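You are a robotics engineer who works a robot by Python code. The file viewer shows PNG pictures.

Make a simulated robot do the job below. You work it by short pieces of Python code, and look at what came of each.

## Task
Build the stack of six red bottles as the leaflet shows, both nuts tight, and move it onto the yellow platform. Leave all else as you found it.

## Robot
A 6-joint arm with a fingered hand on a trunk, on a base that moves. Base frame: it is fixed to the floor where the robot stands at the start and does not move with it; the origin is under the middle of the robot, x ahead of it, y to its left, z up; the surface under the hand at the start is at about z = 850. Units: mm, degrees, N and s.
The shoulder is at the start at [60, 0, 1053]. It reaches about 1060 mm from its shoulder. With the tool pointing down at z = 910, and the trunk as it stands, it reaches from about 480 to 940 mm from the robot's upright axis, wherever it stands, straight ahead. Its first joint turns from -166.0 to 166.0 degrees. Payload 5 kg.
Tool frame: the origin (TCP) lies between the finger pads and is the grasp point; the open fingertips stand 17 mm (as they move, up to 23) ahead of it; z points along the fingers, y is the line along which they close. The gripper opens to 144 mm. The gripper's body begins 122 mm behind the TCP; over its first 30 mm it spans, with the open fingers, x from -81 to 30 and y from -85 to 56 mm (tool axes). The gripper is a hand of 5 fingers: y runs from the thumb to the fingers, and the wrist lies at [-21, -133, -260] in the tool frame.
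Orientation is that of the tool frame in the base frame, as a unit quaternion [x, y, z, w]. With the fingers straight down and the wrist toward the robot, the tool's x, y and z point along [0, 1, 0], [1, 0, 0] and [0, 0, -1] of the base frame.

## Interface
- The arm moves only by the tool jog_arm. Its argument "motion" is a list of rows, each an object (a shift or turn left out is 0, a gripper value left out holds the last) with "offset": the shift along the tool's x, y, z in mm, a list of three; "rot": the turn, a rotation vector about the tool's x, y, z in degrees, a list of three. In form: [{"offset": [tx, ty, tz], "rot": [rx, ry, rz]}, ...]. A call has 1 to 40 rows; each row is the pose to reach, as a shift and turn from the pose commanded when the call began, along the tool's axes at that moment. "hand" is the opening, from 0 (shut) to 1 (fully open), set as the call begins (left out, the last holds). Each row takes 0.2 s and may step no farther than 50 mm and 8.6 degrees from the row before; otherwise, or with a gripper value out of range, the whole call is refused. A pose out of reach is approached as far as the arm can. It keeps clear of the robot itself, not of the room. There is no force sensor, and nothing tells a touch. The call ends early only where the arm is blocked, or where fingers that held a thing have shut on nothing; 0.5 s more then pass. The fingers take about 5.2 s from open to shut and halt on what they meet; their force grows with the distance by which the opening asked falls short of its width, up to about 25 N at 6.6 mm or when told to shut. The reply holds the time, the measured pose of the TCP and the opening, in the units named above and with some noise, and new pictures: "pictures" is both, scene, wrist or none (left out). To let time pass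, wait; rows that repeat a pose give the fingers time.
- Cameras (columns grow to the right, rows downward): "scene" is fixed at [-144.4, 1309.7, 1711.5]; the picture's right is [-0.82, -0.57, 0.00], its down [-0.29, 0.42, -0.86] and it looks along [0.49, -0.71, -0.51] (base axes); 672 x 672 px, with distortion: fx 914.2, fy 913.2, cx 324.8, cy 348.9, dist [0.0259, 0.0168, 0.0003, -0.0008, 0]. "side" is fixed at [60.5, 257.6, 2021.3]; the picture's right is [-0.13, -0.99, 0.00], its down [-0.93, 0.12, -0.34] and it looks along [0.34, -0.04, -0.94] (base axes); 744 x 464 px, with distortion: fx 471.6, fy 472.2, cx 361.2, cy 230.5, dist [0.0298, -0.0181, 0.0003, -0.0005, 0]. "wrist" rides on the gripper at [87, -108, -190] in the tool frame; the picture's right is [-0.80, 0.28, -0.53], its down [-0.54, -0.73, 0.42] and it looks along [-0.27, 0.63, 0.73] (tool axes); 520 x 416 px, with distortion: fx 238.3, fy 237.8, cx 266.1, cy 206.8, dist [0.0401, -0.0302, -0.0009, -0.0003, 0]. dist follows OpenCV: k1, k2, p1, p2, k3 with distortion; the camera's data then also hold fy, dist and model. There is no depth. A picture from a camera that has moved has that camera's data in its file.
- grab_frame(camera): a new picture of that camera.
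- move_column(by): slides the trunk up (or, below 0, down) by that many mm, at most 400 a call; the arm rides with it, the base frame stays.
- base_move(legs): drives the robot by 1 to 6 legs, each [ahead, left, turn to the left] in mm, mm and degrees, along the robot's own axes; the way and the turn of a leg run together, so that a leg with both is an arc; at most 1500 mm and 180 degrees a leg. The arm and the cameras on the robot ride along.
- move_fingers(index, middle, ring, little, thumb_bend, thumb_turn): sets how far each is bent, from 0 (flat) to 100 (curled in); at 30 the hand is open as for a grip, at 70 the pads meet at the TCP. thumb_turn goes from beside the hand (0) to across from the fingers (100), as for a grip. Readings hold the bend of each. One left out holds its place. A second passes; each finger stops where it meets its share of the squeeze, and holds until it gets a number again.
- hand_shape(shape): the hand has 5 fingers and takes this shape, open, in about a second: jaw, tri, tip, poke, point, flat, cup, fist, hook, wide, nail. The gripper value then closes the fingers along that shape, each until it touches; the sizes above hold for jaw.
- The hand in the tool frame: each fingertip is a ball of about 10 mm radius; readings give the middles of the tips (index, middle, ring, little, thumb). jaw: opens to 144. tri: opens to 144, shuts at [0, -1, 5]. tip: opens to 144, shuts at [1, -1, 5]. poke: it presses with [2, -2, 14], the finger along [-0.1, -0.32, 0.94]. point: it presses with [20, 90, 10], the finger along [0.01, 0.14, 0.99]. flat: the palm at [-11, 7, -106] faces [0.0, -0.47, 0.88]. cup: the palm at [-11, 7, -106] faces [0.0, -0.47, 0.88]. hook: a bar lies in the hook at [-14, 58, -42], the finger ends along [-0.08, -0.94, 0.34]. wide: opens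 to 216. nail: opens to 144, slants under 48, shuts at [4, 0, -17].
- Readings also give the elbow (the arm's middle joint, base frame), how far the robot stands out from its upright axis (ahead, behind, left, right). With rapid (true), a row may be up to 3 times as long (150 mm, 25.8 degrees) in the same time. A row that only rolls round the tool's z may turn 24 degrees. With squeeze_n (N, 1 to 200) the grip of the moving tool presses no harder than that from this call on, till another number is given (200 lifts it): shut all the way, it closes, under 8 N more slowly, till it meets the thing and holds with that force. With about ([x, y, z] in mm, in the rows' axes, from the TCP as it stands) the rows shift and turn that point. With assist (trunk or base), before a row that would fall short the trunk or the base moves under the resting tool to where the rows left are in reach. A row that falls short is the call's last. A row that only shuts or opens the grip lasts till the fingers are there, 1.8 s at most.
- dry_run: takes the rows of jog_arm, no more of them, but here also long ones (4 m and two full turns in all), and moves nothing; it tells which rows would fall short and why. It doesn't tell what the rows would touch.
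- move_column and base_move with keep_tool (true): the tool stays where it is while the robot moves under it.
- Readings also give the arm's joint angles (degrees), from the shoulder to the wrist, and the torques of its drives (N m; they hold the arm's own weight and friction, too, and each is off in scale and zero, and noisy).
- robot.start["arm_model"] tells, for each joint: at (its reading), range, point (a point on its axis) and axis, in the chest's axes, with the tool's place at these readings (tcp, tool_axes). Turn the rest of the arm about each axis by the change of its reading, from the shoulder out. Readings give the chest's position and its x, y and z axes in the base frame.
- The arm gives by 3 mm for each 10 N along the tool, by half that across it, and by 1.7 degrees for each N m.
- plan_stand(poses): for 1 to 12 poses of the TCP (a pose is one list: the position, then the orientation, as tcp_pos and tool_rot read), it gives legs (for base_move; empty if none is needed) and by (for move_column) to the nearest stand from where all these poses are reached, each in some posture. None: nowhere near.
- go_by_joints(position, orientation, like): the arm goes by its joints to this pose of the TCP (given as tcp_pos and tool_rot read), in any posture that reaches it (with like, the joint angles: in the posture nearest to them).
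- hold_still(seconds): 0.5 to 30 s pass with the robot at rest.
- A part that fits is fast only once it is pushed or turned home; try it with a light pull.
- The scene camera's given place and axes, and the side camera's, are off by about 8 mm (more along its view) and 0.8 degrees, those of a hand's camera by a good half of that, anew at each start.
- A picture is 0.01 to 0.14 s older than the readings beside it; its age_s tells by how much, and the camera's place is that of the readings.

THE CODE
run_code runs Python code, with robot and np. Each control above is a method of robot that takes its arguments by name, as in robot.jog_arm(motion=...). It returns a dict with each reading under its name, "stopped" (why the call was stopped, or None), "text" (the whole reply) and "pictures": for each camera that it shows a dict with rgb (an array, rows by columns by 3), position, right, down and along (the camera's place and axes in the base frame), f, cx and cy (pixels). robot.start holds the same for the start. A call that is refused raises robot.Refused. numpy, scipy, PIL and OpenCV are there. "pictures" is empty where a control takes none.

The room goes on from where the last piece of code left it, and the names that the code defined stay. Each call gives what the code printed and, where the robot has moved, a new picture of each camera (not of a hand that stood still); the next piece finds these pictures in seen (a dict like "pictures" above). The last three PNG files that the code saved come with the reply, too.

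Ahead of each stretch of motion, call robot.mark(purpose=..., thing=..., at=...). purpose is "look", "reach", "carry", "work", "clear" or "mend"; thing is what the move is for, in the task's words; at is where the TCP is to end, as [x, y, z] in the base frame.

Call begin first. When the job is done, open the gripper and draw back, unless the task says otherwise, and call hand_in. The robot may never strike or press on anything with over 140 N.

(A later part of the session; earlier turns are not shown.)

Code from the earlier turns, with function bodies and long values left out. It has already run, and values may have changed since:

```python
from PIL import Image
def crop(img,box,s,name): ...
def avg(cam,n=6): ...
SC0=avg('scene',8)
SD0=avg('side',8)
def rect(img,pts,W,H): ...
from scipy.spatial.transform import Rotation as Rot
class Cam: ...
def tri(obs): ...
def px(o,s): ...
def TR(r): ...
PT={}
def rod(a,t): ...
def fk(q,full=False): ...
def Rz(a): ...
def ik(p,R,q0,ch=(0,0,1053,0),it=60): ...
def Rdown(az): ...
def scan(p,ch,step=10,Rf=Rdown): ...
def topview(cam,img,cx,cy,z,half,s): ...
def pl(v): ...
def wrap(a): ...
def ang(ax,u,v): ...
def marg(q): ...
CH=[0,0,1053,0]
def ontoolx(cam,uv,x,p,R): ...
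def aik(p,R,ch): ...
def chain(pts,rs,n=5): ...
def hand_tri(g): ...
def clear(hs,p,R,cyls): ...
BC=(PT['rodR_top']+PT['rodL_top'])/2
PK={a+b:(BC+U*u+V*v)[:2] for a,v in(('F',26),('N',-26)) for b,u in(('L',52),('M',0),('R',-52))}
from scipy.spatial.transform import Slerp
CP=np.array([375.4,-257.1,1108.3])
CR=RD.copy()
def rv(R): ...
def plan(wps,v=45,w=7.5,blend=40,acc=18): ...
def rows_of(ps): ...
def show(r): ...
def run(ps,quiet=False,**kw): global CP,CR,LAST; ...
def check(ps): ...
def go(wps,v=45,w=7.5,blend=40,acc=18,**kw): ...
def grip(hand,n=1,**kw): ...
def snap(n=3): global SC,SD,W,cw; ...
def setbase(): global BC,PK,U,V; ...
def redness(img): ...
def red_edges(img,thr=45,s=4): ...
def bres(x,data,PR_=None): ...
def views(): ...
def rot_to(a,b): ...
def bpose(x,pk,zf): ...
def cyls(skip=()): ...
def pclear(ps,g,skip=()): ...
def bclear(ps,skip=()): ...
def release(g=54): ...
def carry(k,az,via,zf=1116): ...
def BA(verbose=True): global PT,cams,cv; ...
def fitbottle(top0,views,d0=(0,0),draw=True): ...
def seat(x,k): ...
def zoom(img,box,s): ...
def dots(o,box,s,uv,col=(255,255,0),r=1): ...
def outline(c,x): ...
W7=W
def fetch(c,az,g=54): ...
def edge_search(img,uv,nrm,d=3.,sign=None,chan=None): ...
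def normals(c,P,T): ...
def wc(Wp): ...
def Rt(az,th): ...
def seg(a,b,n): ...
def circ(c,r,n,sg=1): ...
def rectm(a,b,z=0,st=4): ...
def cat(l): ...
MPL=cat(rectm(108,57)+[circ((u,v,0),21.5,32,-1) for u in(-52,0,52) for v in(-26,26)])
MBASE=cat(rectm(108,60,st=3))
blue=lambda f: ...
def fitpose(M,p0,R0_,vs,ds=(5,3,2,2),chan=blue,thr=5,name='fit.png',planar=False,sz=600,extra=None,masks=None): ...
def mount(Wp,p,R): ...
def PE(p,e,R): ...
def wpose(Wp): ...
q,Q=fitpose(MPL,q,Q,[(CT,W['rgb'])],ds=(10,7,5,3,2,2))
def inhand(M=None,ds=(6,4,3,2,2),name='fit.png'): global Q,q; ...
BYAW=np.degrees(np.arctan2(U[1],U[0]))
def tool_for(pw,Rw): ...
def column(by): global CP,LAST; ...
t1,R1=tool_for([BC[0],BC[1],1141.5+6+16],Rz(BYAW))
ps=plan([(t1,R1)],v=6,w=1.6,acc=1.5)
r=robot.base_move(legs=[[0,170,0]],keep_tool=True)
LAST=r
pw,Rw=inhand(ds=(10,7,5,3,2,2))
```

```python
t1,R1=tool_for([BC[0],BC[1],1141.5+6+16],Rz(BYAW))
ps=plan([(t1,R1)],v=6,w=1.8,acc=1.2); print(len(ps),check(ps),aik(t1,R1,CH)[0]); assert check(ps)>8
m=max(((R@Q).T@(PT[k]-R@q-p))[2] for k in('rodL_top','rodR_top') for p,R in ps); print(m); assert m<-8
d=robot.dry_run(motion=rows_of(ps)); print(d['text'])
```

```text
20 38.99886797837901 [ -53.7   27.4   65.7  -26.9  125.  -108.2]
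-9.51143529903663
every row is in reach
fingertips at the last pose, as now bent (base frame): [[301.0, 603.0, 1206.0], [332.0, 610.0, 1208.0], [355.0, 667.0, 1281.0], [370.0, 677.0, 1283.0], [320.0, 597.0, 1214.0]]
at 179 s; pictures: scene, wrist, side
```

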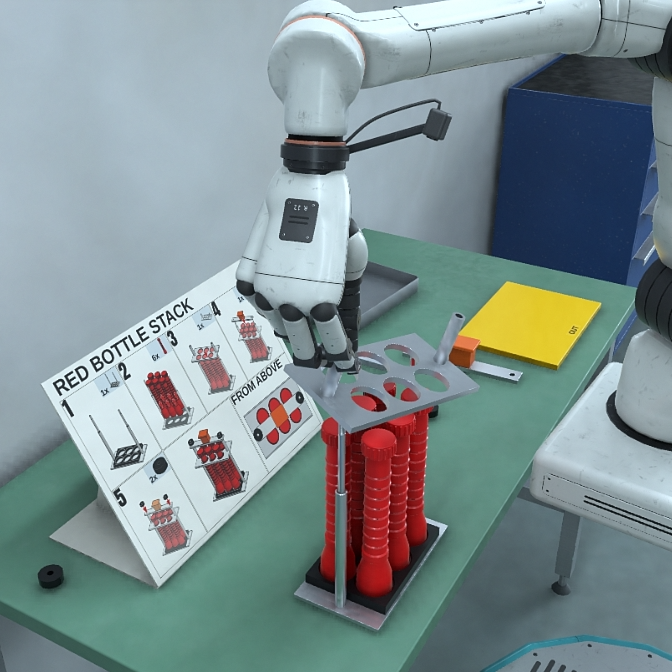

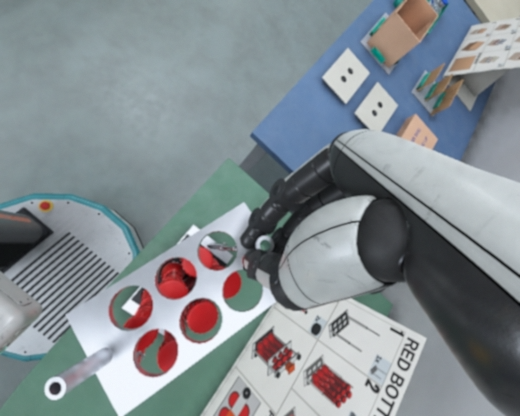

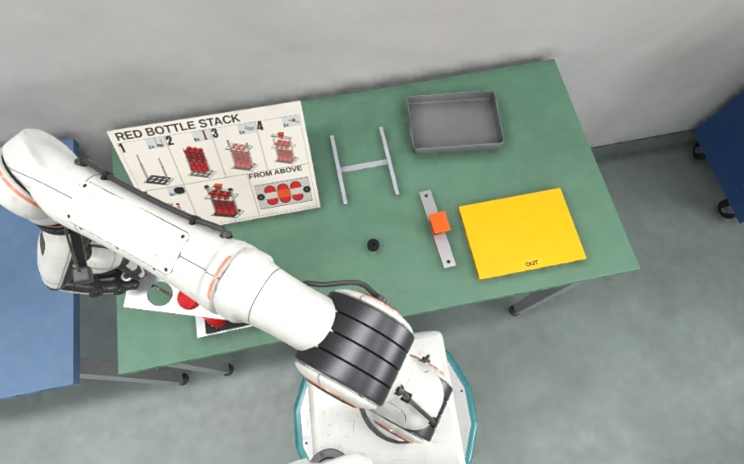

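```python
def smooth(t,R,n):
    sl=Slerp([0,1],Rot.from_matrix([CR,R])); return [(CP+(t-CP)*s,sl(s).as_matrix()) for s in (1-np.cos(np.linspace(0,np.pi,n+1)[1:]))/2]
r=run(smooth(t1,R1,20)); print(r['fingertips']); snap(3); pw,Rw=inhand(ds=(14,10,7,5,3,2,2)); print('sleeve in tool',q+Q@[94,0,47])
print([Rw.T@(PT[k]-pw) for k in('rodL_top','rodR_top')])
crop(SC['rgb'],(280,260,480,480),5.5,'a.png')
```

```text
t 183.8 tcp [ 321.7  603.6 1211.2] err [ 1.54  0.13 -1.3 ] [-0.2   0.02 -0.02] gap 2.6 stopped None
[[14.2, 14.4, 6.4], [-14.3, -2.6, -0.7], [-35.4, -5.8, -93.2], [-52.3, -7.6, -100.2], [3.8, -5.1, 0.1]]
pose [ 23.45 -29.88  90.63] yaw,pitch,roll [123.83  36.99 174.11] inl [293] mad [0.1] bias [-0.18]
  world [ 316.45  525.53 1155.8 ] [90.73 -4.21 -3.76] tcp err [-0.06  3.03 -1.14]
sleeve in tool [ 1.3 11.8 -3.3]
[array([ 85.1,   4.3, -20.4]), array([-101.2,  -10.5,   -7.7])]
at 184 s; pictures: scene, wrist, side, fit.png, a.png
```

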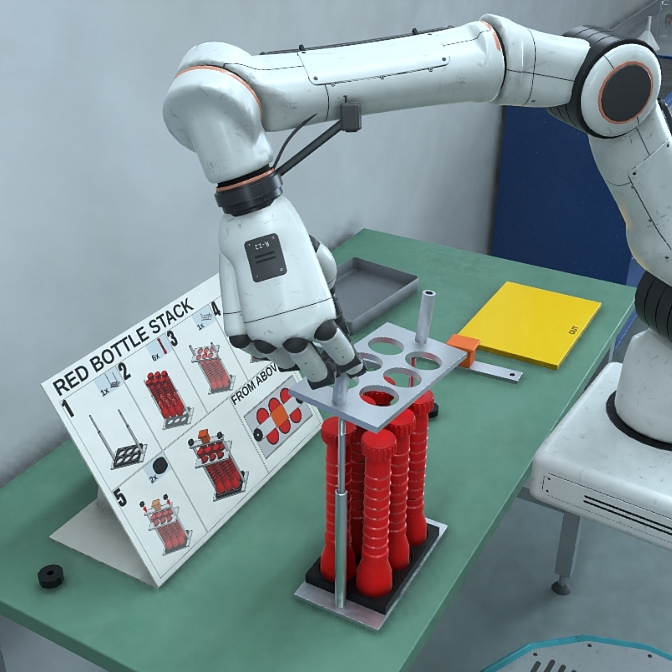

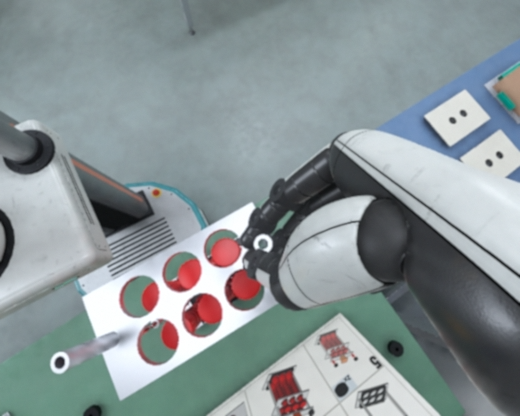

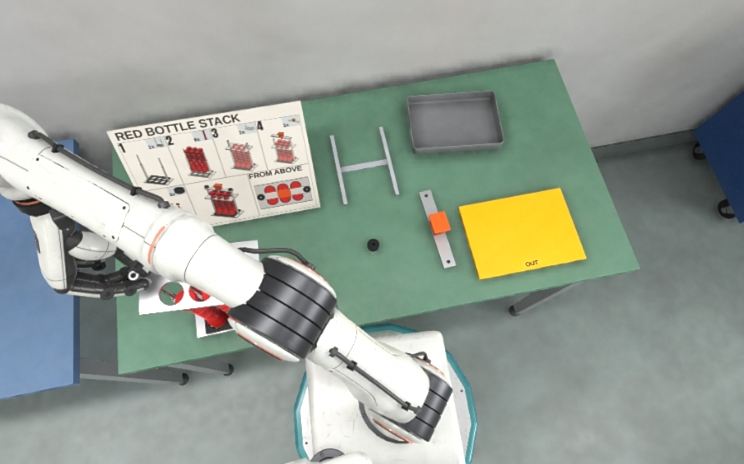

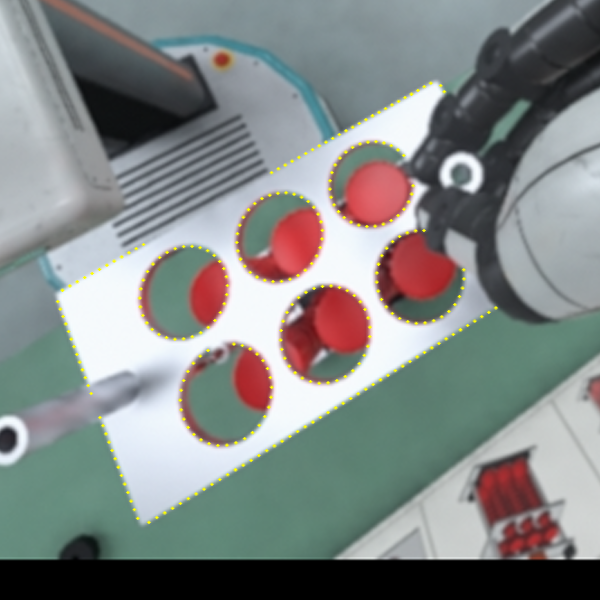

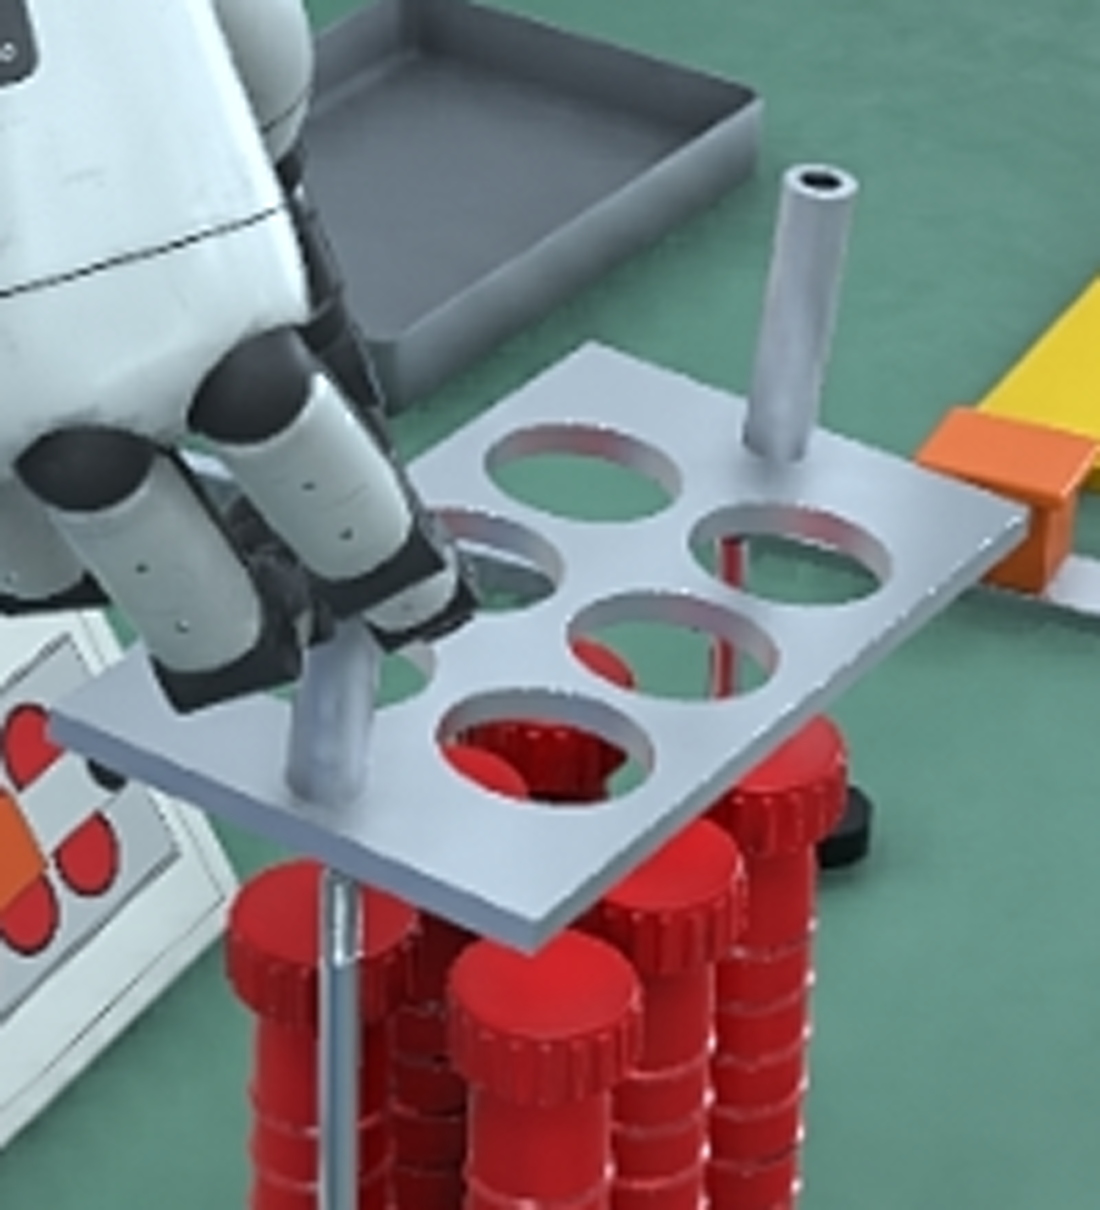

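```python
bmg=lambda f:1.6*f[...,2]-0.6*f[...,1]
def rel(pw,Rw):
    with np.printoptions(precision=1): print('  rods in part frame',Rw.T@(PT['rodL_top']-pw)-[94,0,-6],Rw.T@(PT['rodR_top']-pw)-[-94,0,-6])
p2,R2=fitpose(MPL,pw,Rw,views()[:1],ds=(3,2,2),thr=3,sz=1000); rel(p2,R2)
p3,R3=fitpose(MPL,p2,R2,views()[:2],ds=(3,2,2),thr=3,name='b.png'); rel(p3,R3)
rel(pw,Rw)
K=px((280,260),5.5); print(K(820,181),[cams['scene'].proj(p+R@[-94,0,65.9]) for p,R in((pw,Rw),(p2,R2),(p3,R3))])
```

```text
pose [ 312.58  527.79 1161.08] yaw,pitch,roll [91.03 -4.22 -4.07] inl [289] mad [0.12] bias [-0.23]
  rods in part frame [-11.6   0.5 -19.8] [ -9.9 -13.5  -7. ]
pose [ 316.41  520.96 1156.21] yaw,pitch,roll [90.93 -3.91 -4.26] inl [277, 129] mad [0.14, 0.19] bias [-0.2   0.05]
  rods in part frame [ -4.2   4.1 -14.6] [ -2.7 -10.2  -3. ]
  rods in part frame [ -8.9   4.3 -14.4] [ -7.2 -10.5  -1.7]
[428.7 292.5] [array([426.9, 294.4]), array([429., 292.]), array([428.9, 292.5])]
at 184 s; pictures: fit.png, b.png
```

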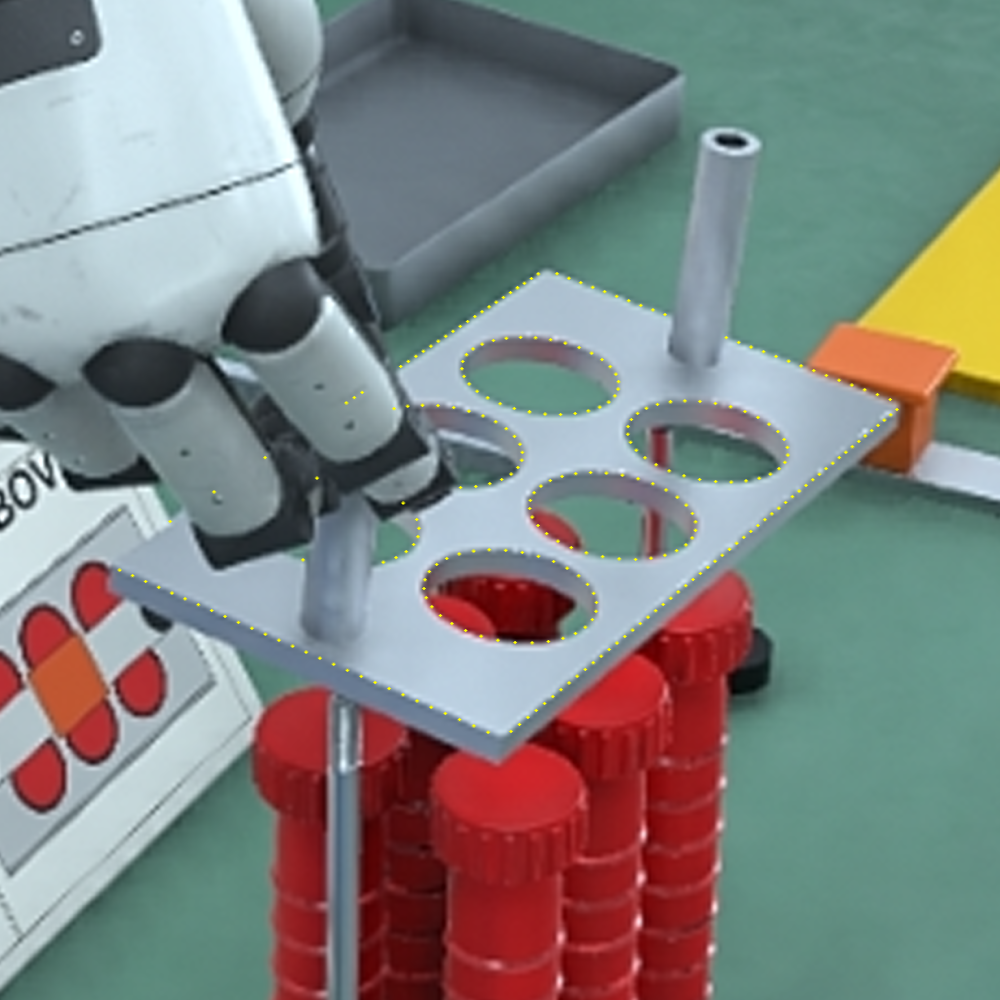

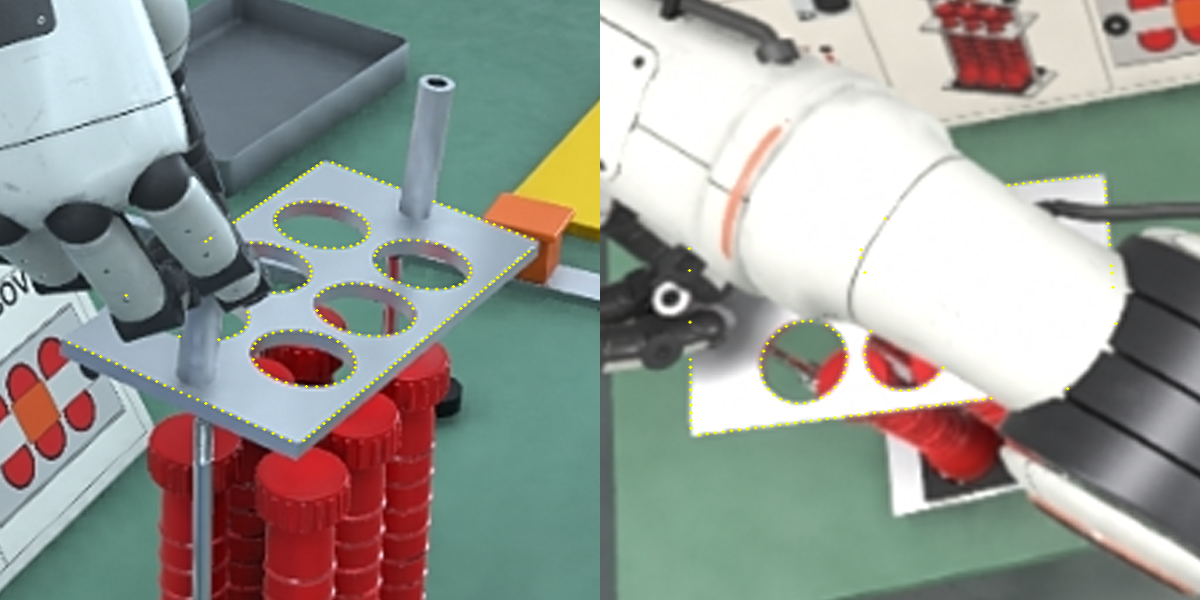

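```python
rows_=[]
for k in('rodL_top','rodR_top'):
    row=[]
    for c,im in((cams['scene'],SC0['rgb']),(cams['side'],SD0['rgb']),(cams['w7'],W7['rgb'])):
        u=c.proj(PT[k]-[0,0,6]); h=14 if c is not cams['w7'] else 28; box=(int(u[0])-h,int(u[1])-h,int(u[0])+h,int(u[1])+h); s=18*14/h
        o=zoom(np.pad(im,((0,40),(0,40),(0,0))),box,s)
        for dz in(0,-22): dots(o,box,s,c.proj(circ(PT[k]+[0,0,dz],4.3,16)[0]),(255,0,255),2)
        row.append(o)
    rows_.append(np.hstack(row))
Image.fromarray(np.vstack(rows_)).save('a.png')
fitpose(MBASE,[321,518.6,858.4],Rz(95),[(cams['scene'],SC0['rgb']),(cams['side'],SD0['rgb'])],name=None)
print(np.mean([PT['cap'+k] for k in PK],0),BC)
```

```text
pose [321.18 518.9  858.99] yaw,pitch,roll [94.94 -0.18 -0.04] inl [161, 164] mad [0.1, 0.09] bias [ 0.01 -0.14]
[ 321.3  518.2 1096.6] [ 320.6  518.6 1141.5]
at 184 s; pictures: a.png
```

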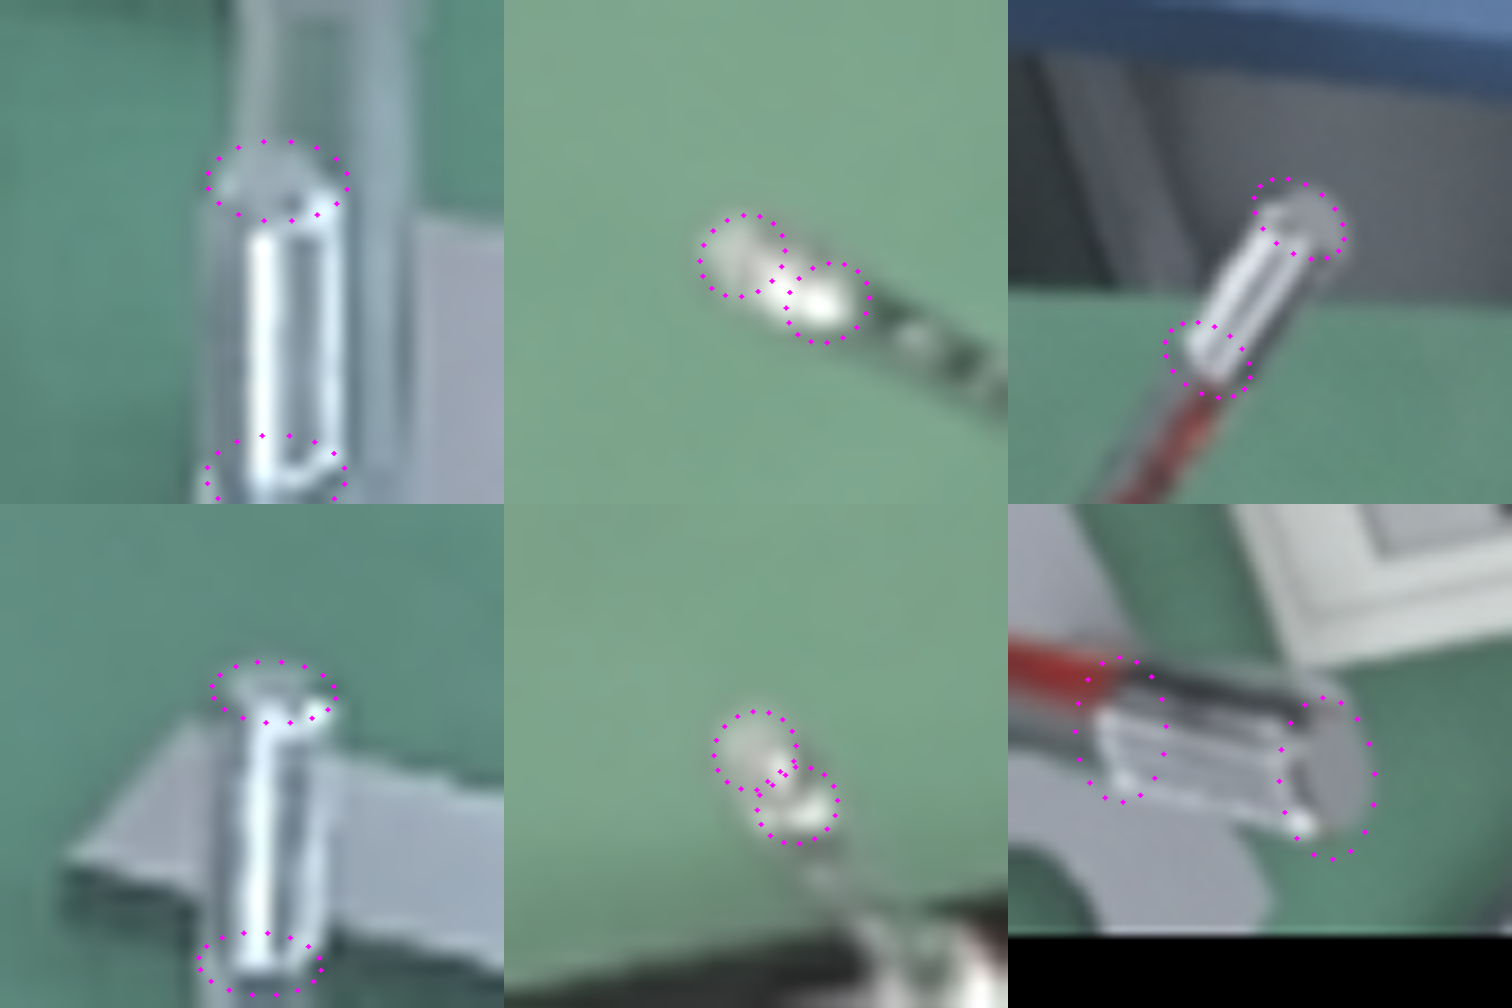

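```python
for k in('rodL_top','rodR_top'): PT[k]=PT[k]+[.3,0,0]
setbase()
def delta(pw,Rw,pt,Rt_):
    Dm=Rt_@Rw.T; return np.array(pt,float)+Dm@(CP-pw),Dm@CR
def measure():
    global pw,Rw
    snap(3); a,A_=inhand(ds=(10,7,5,3,2,2),name=None); print('  sleeve in tool',q+Q@[94,0,47])
    pw,Rw=fitpose(MPL,a,A_,views()[:2],ds=(4,3,2,2),thr=3,sz=750); rel(pw,Rw)
t1,R1=delta(p3,R3,[BC[0],BC[1],1141.5+6+9],Rz(BYAW)); ps=smooth(t1,R1,10); print(check(ps),aik(t1,R1,CH)[0]); assert check(ps)>8
r=run(ps); print(r['fingertips']); measure()
```

```text
26.363588289276038 [ -54.1   33.9   58.4  -35.   137.6 -118.4]
t 186.2 tcp [ 322.1  605.3 1205.8] err [-0.08  0.19 -0.73] [-0.43 -0.07 -0.45] gap 2.6 stopped None
[[14.2, 14.4, 6.4], [-14.3, -2.6, -0.7], [-35.4, -5.8, -93.2], [-52.3, -7.6, -100.2], [2.8, -4.5, 1.2]]
pose [ 17.46 -29.3   91.49] yaw,pitch,roll [119.58  38.71 172.09] inl [300] mad [0.1] bias [-0.16]
  world [ 325.89  525.68 1153.35] [97.72 -2.38  0.74] tcp err [ 0.9   2.64 -0.35]
  sleeve in tool [ 1.2 12.4 -3.6]
pose [ 324.81  521.68 1153.56] yaw,pitch,roll [97.85 -2.05  0.33] inl [283, 130] mad [0.17, 0.18] bias [-0.17 -0.05]
  rods in part frame [-3.5 -0.4 -9.3] [-2.4  8.9 -2.7]
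at 186 s; pictures: scene, wrist, side, fit.png
```

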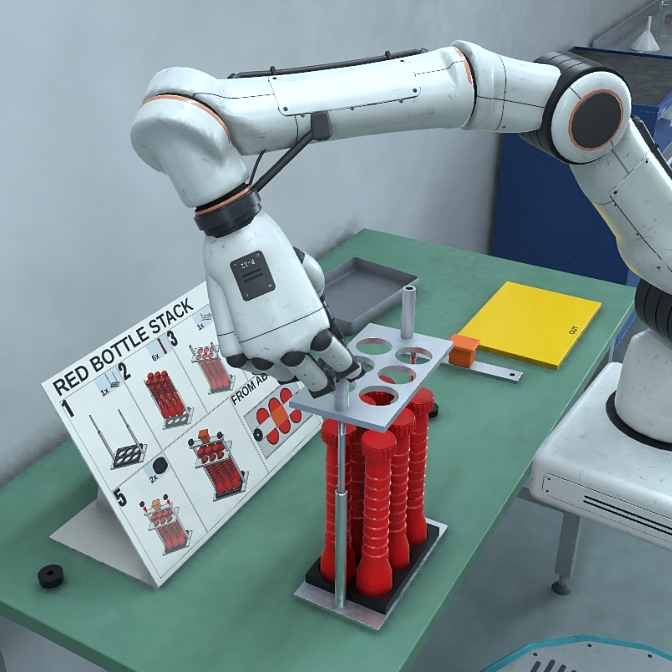

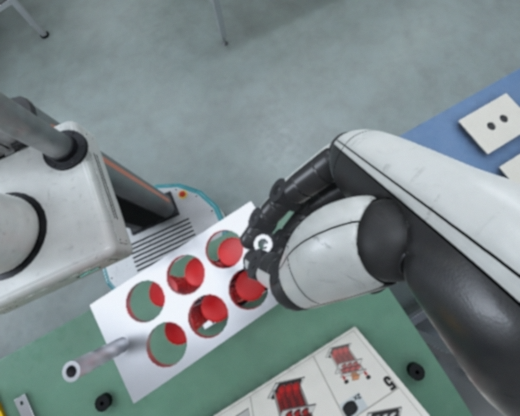

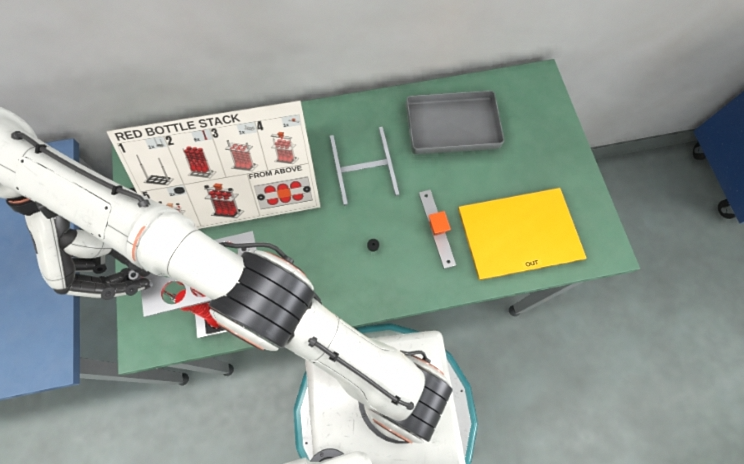

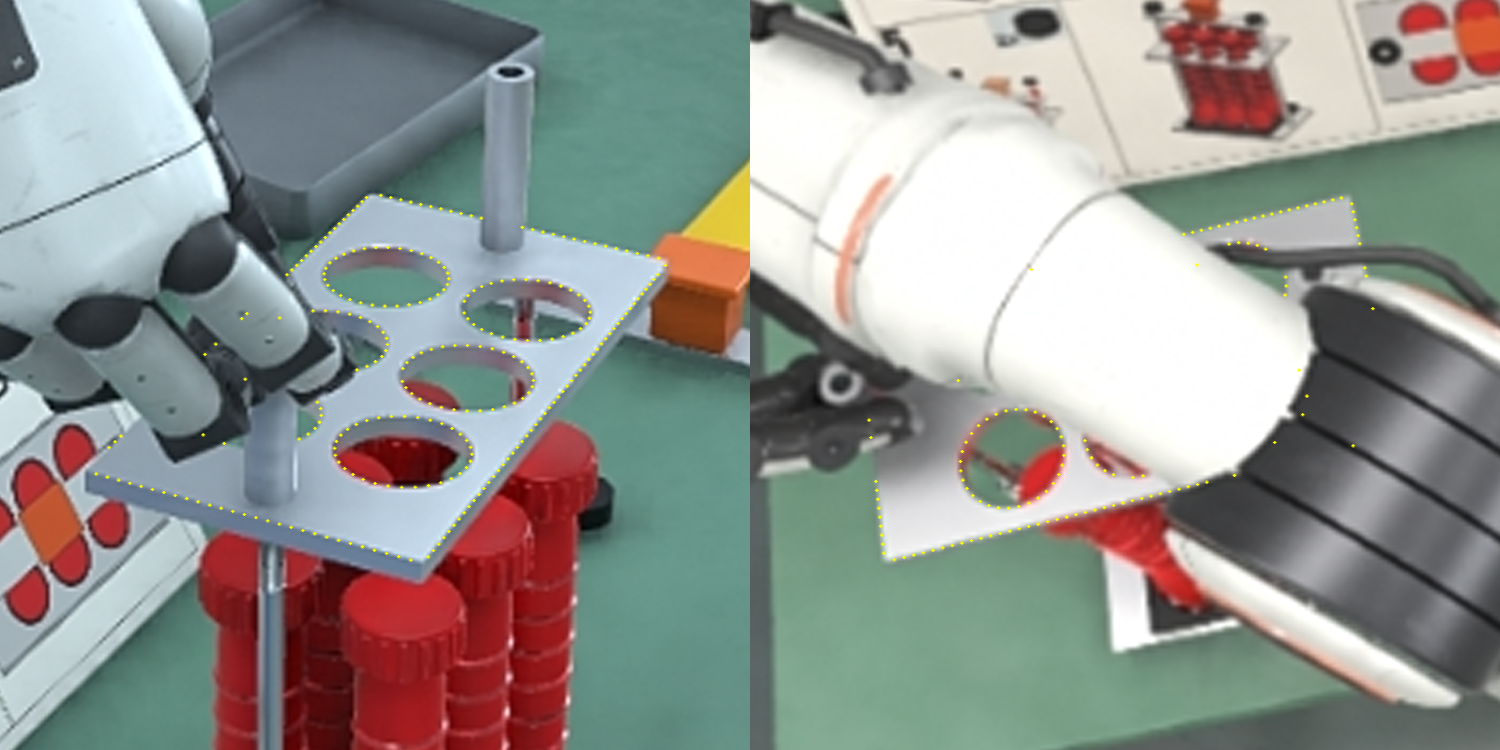

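```python
def rel(pw,Rw,th=8):
    with np.printoptions(precision=1): print('  rods in part frame',Rw.T@(PT['rodL_top']-pw)-[94,0,-th],Rw.T@(PT['rodR_top']-pw)-[-94,0,-th])
def E3(y,p,r_): return Rot.from_euler('ZYX',[y,p,r_],degrees=True).as_matrix()
t1,R1=delta(pw,Rw,[BC[0],BC[1]-.2,1141.5+8+5.5],E3(BYAW,-1.6,0.3)); ps=smooth(t1,R1,8); print(check(ps))
r=run(ps); print(r['fingertips']); measure()
```

```text
26.411017039060255
t 187.9 tcp [ 322.6  602.5 1208.1] err [0.25 0.24 0.77] [-0.18 -0.1  -0.12] gap 2.6 stopped None
[[14.2, 14.4, 6.4], [-14.3, -2.6, -0.7], [-35.4, -5.8, -93.2], [-52.3, -7.6, -100.2], [3.5, -3.9, 1.5]]
pose [ 12.51 -31.04  91.09] yaw,pitch,roll [115.24  38.72 169.69] inl [297] mad [0.1] bias [-0.18]
  world [ 328.15  522.66 1152.83] [98.38 -2.68  0.8 ] tcp err [ 1.74  1.31 -1.07]
  sleeve in tool [ 1.2 12.7 -3.8]
pose [ 326.35  519.52 1153.87] yaw,pitch,roll [98.52 -2.32  0.5 ] inl [278, 131] mad [0.16, 0.2] bias [-0.19 -0.05]
  rods in part frame [-1.2 -0.4 -8.1] [-0.  11.2 -0.7]
at 188 s; pictures: scene, wrist, side, fit.png
```

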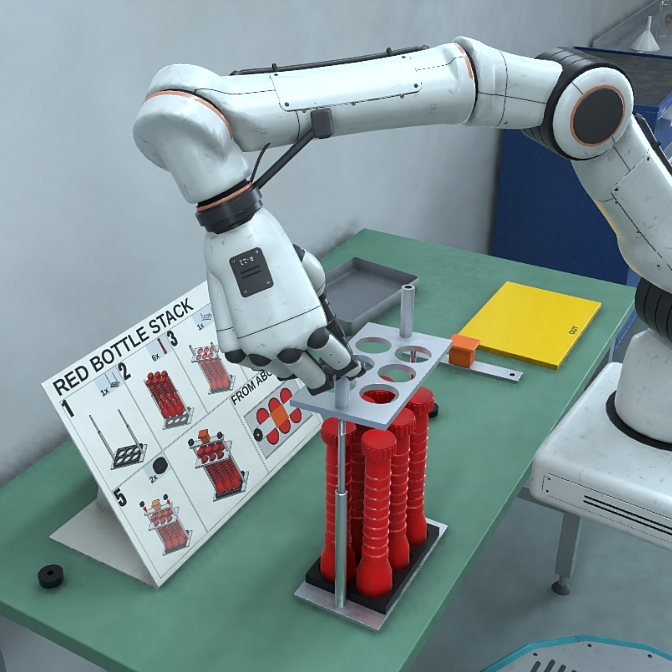

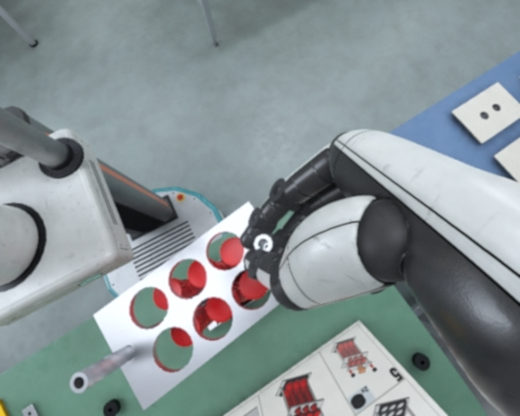

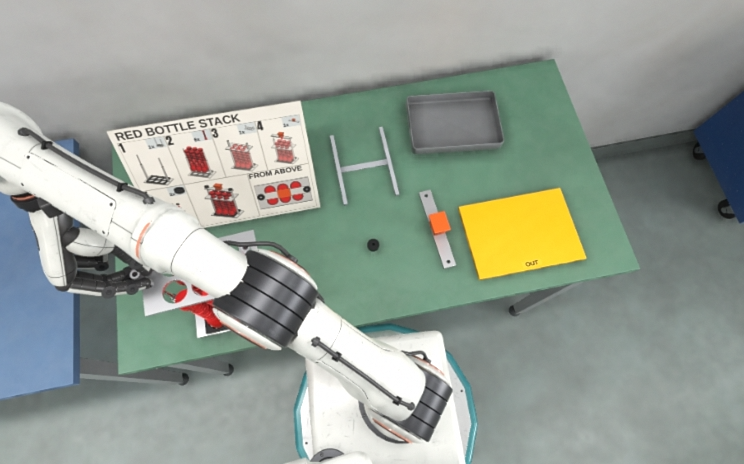

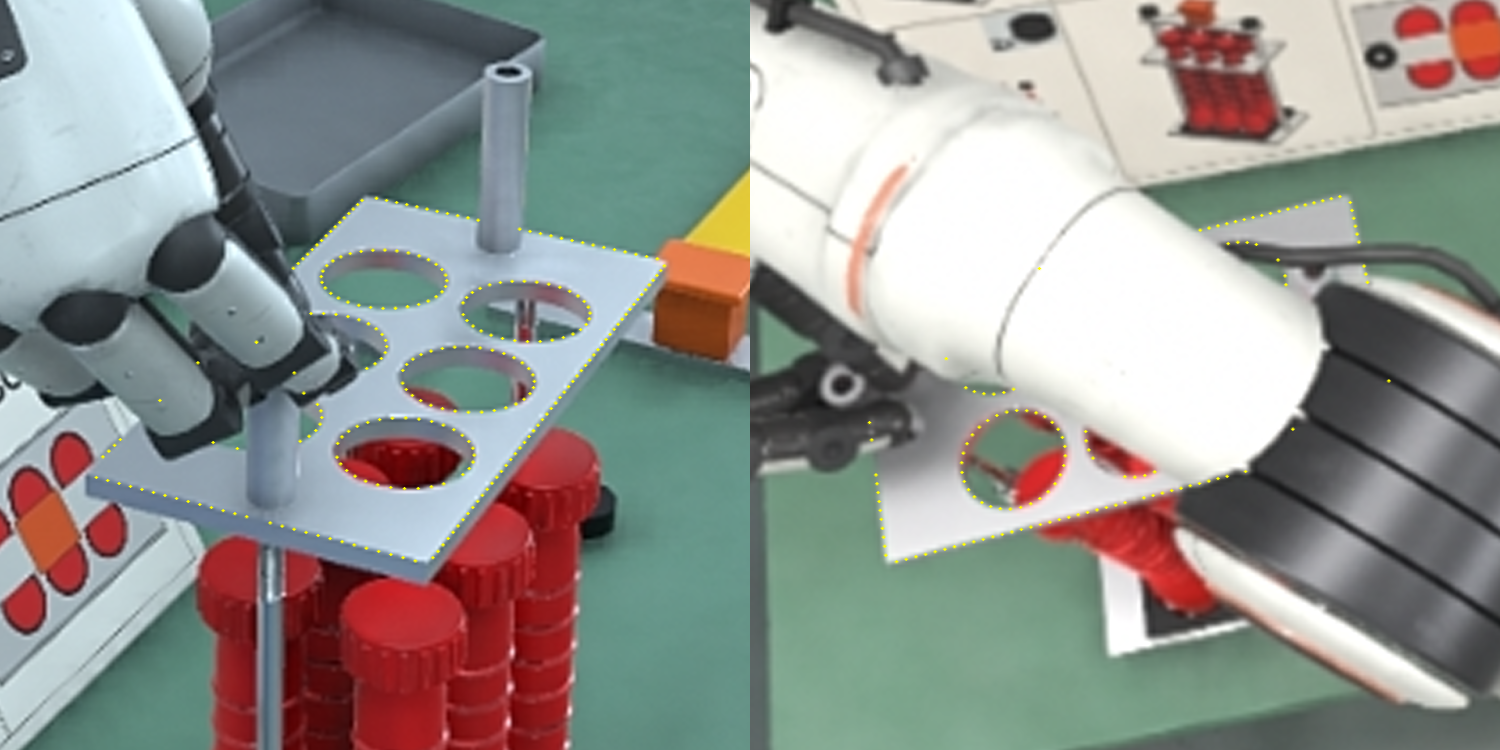

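```python
def about_held(dyaw,dpitch,droll,dz,dxy=None):
    h=pw+Rw@[94,0,-8]; e=Rot.from_matrix(Rw).as_euler('ZYX',degrees=True); Rn=E3(*(e+[dyaw,dpitch,droll]))
    ht=np.r_[PT['rodL_top'][:2] if dxy is None else h[:2]+dxy,h[2]+dz]
    return delta(pw,Rw,ht-Rn@[94,0,-8],Rn)
t1,R1=about_held(-3.5,1.5,-0.8,-5.5); ps=smooth(t1,R1,9); print(check(ps))
r=run(ps); print(r['fingertips']); measure()
```

```text
27.698986196800774
t 189.8 tcp [ 321.6  603.3 1201.8] err [ 0.44  1.01 -0.43] [-0.22  0.01 -0.15] gap 2.6 stopped None
[[14.2, 14.4, 6.4], [-14.3, -2.6, -0.7], [-35.4, -5.8, -93.2], [-52.3, -7.6, -100.2], [3.5, -3.9, 1.5]]
pose [  8.07 -34.17  89.79] yaw,pitch,roll [111.04  37.71 167.17] inl [287] mad [0.12] bias [-0.17]
  world [ 328.    521.62 1151.04] [98.39 -0.72  0.29] tcp err [ 1.5   1.25 -0.63]
  sleeve in tool [ 1.2 12.8 -4. ]
pose [ 326.34  518.98 1150.86] yaw,pitch,roll [98.38 -0.48 -0.16] inl [279, 133] mad [0.15, 0.2] bias [-0.19 -0.08]
  rods in part frame [-0.2 -0.  -2.2] [ 0.8 11.  -0.6]
at 190 s; pictures: scene, wrist, side, fit.png
```

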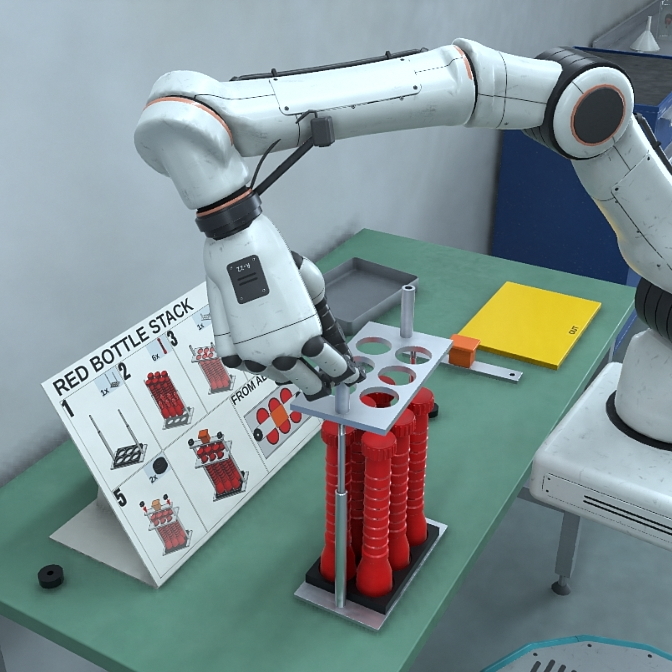

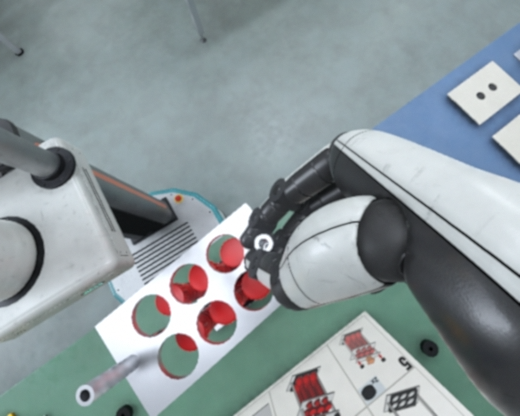

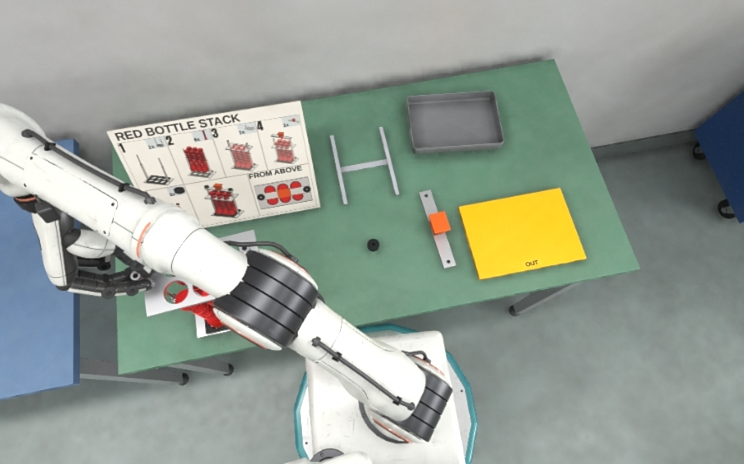

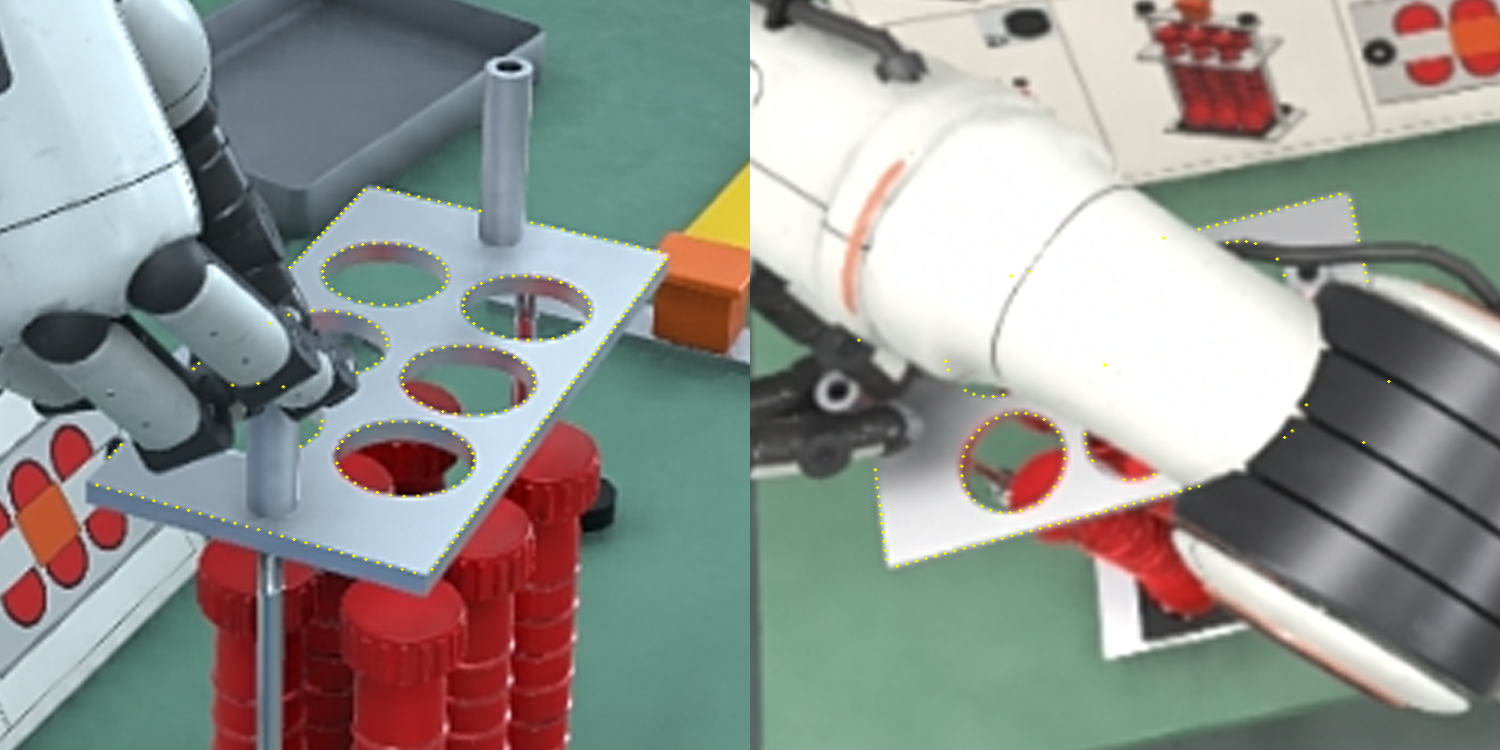

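```python
t1,R1=about_held(-1.5,2.6,0,-5.0); ps=smooth(t1,R1,9); print(check(ps))
r=run(ps); print(r['fingertips'],r['joint torques']); measure()
```

```text
28.083301198075958
t 191.7 tcp [ 321.   604.7 1198.1] err [0.35 0.13 0.44] [-0.02 -0.02  0.08] gap 2.2 stopped None
[[14.2, 14.4, 6.4], [-14.3, -2.6, -0.7], [-35.4, -5.8, -93.2], [-52.3, -7.6, -100.2], [3.5, -3.9, 1.5]] [0.03, -32.0, 1.25, -14.16, 1.12, 1.89, 0.08]
pose [  7.09 -31.94  90.69] yaw,pitch,roll [111.02  38.95 166.89] inl [288] mad [0.12] bias [-0.18]
  world [ 326.1   522.32 1148.69] [96.76  0.6  -0.21] tcp err [2.17 0.62 0.16]
  sleeve in tool [ 1.1 13.3 -4. ]
pose [ 324.22  520.02 1148.81] yaw,pitch,roll [96.76  0.87 -0.61] inl [284, 126] mad [0.16, 0.19] bias [-0.22 -0.06]
  rods in part frame [-1.3  0.7  2.1] [-0.5  6.4 -0.7]
at 192 s; pictures: scene, wrist, side, fit.png
```

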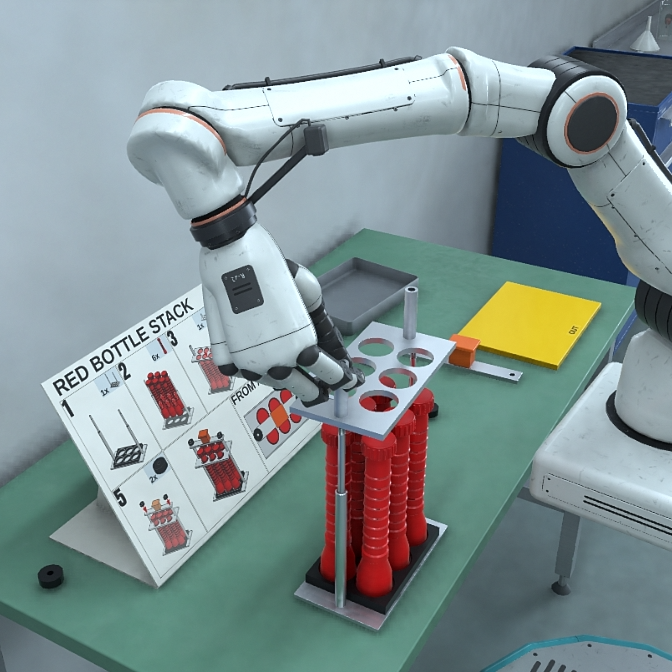

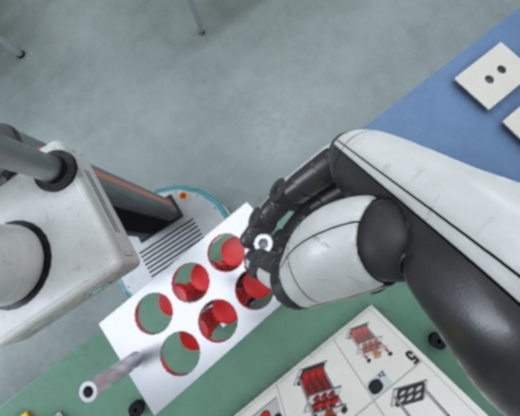

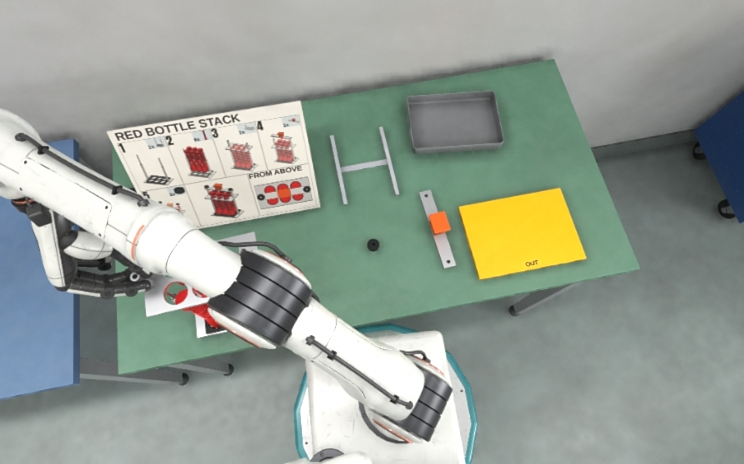

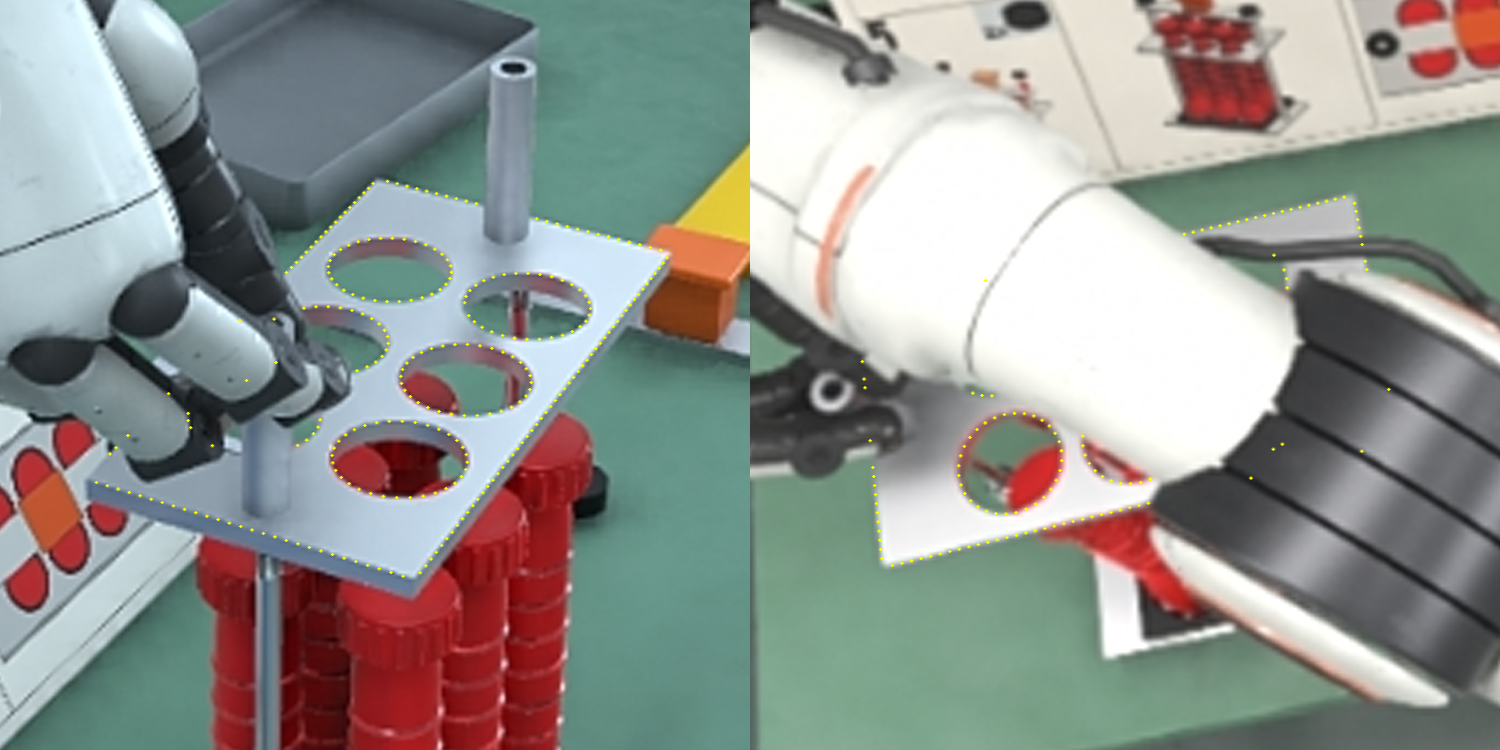

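```python
t1,R1=about_held(-2.0,0.3,0,-1.0,dxy=np.array([0,-.6])); ps=smooth(t1,R1,8)
r=run(ps); print(r['fingertips'],r['joint torques']); measure()
```

```text
t 193.8 tcp [ 320.8  604.8 1196.5] err [ 0.49  0.77 -0.21] [-0.03  0.28 -0.14] gap 2.2 stopped None
[[14.2, 14.4, 6.4], [-14.3, -2.6, -0.7], [-35.4, -5.8, -93.2], [-52.3, -7.6, -100.2], [3.5, -3.9, 1.5]] [0.49, -32.45, 1.25, -14.7, 1.59, 2.0, 0.08]
pose [  6.32 -30.93  91.15] yaw,pitch,roll [110.78  39.7  166.57] inl [280] mad [0.1] bias [-0.16]
  world [ 321.58  523.17 1146.69] [94.47  0.08  0.14] tcp err [ 1.68  1.68 -0.12]
  sleeve in tool [ 1.2 13.3 -4.1]
pose [ 320.27  519.93 1145.76] yaw,pitch,roll [94.53  0.45 -0.23] inl [297, 124] mad [0.14, 0.19] bias [-0.22 -0.05]
  rods in part frame [-1.7  0.3  4.5] [-1.  -1.3  2.9]
at 194 s; pictures: scene, wrist, side, fit.png
```

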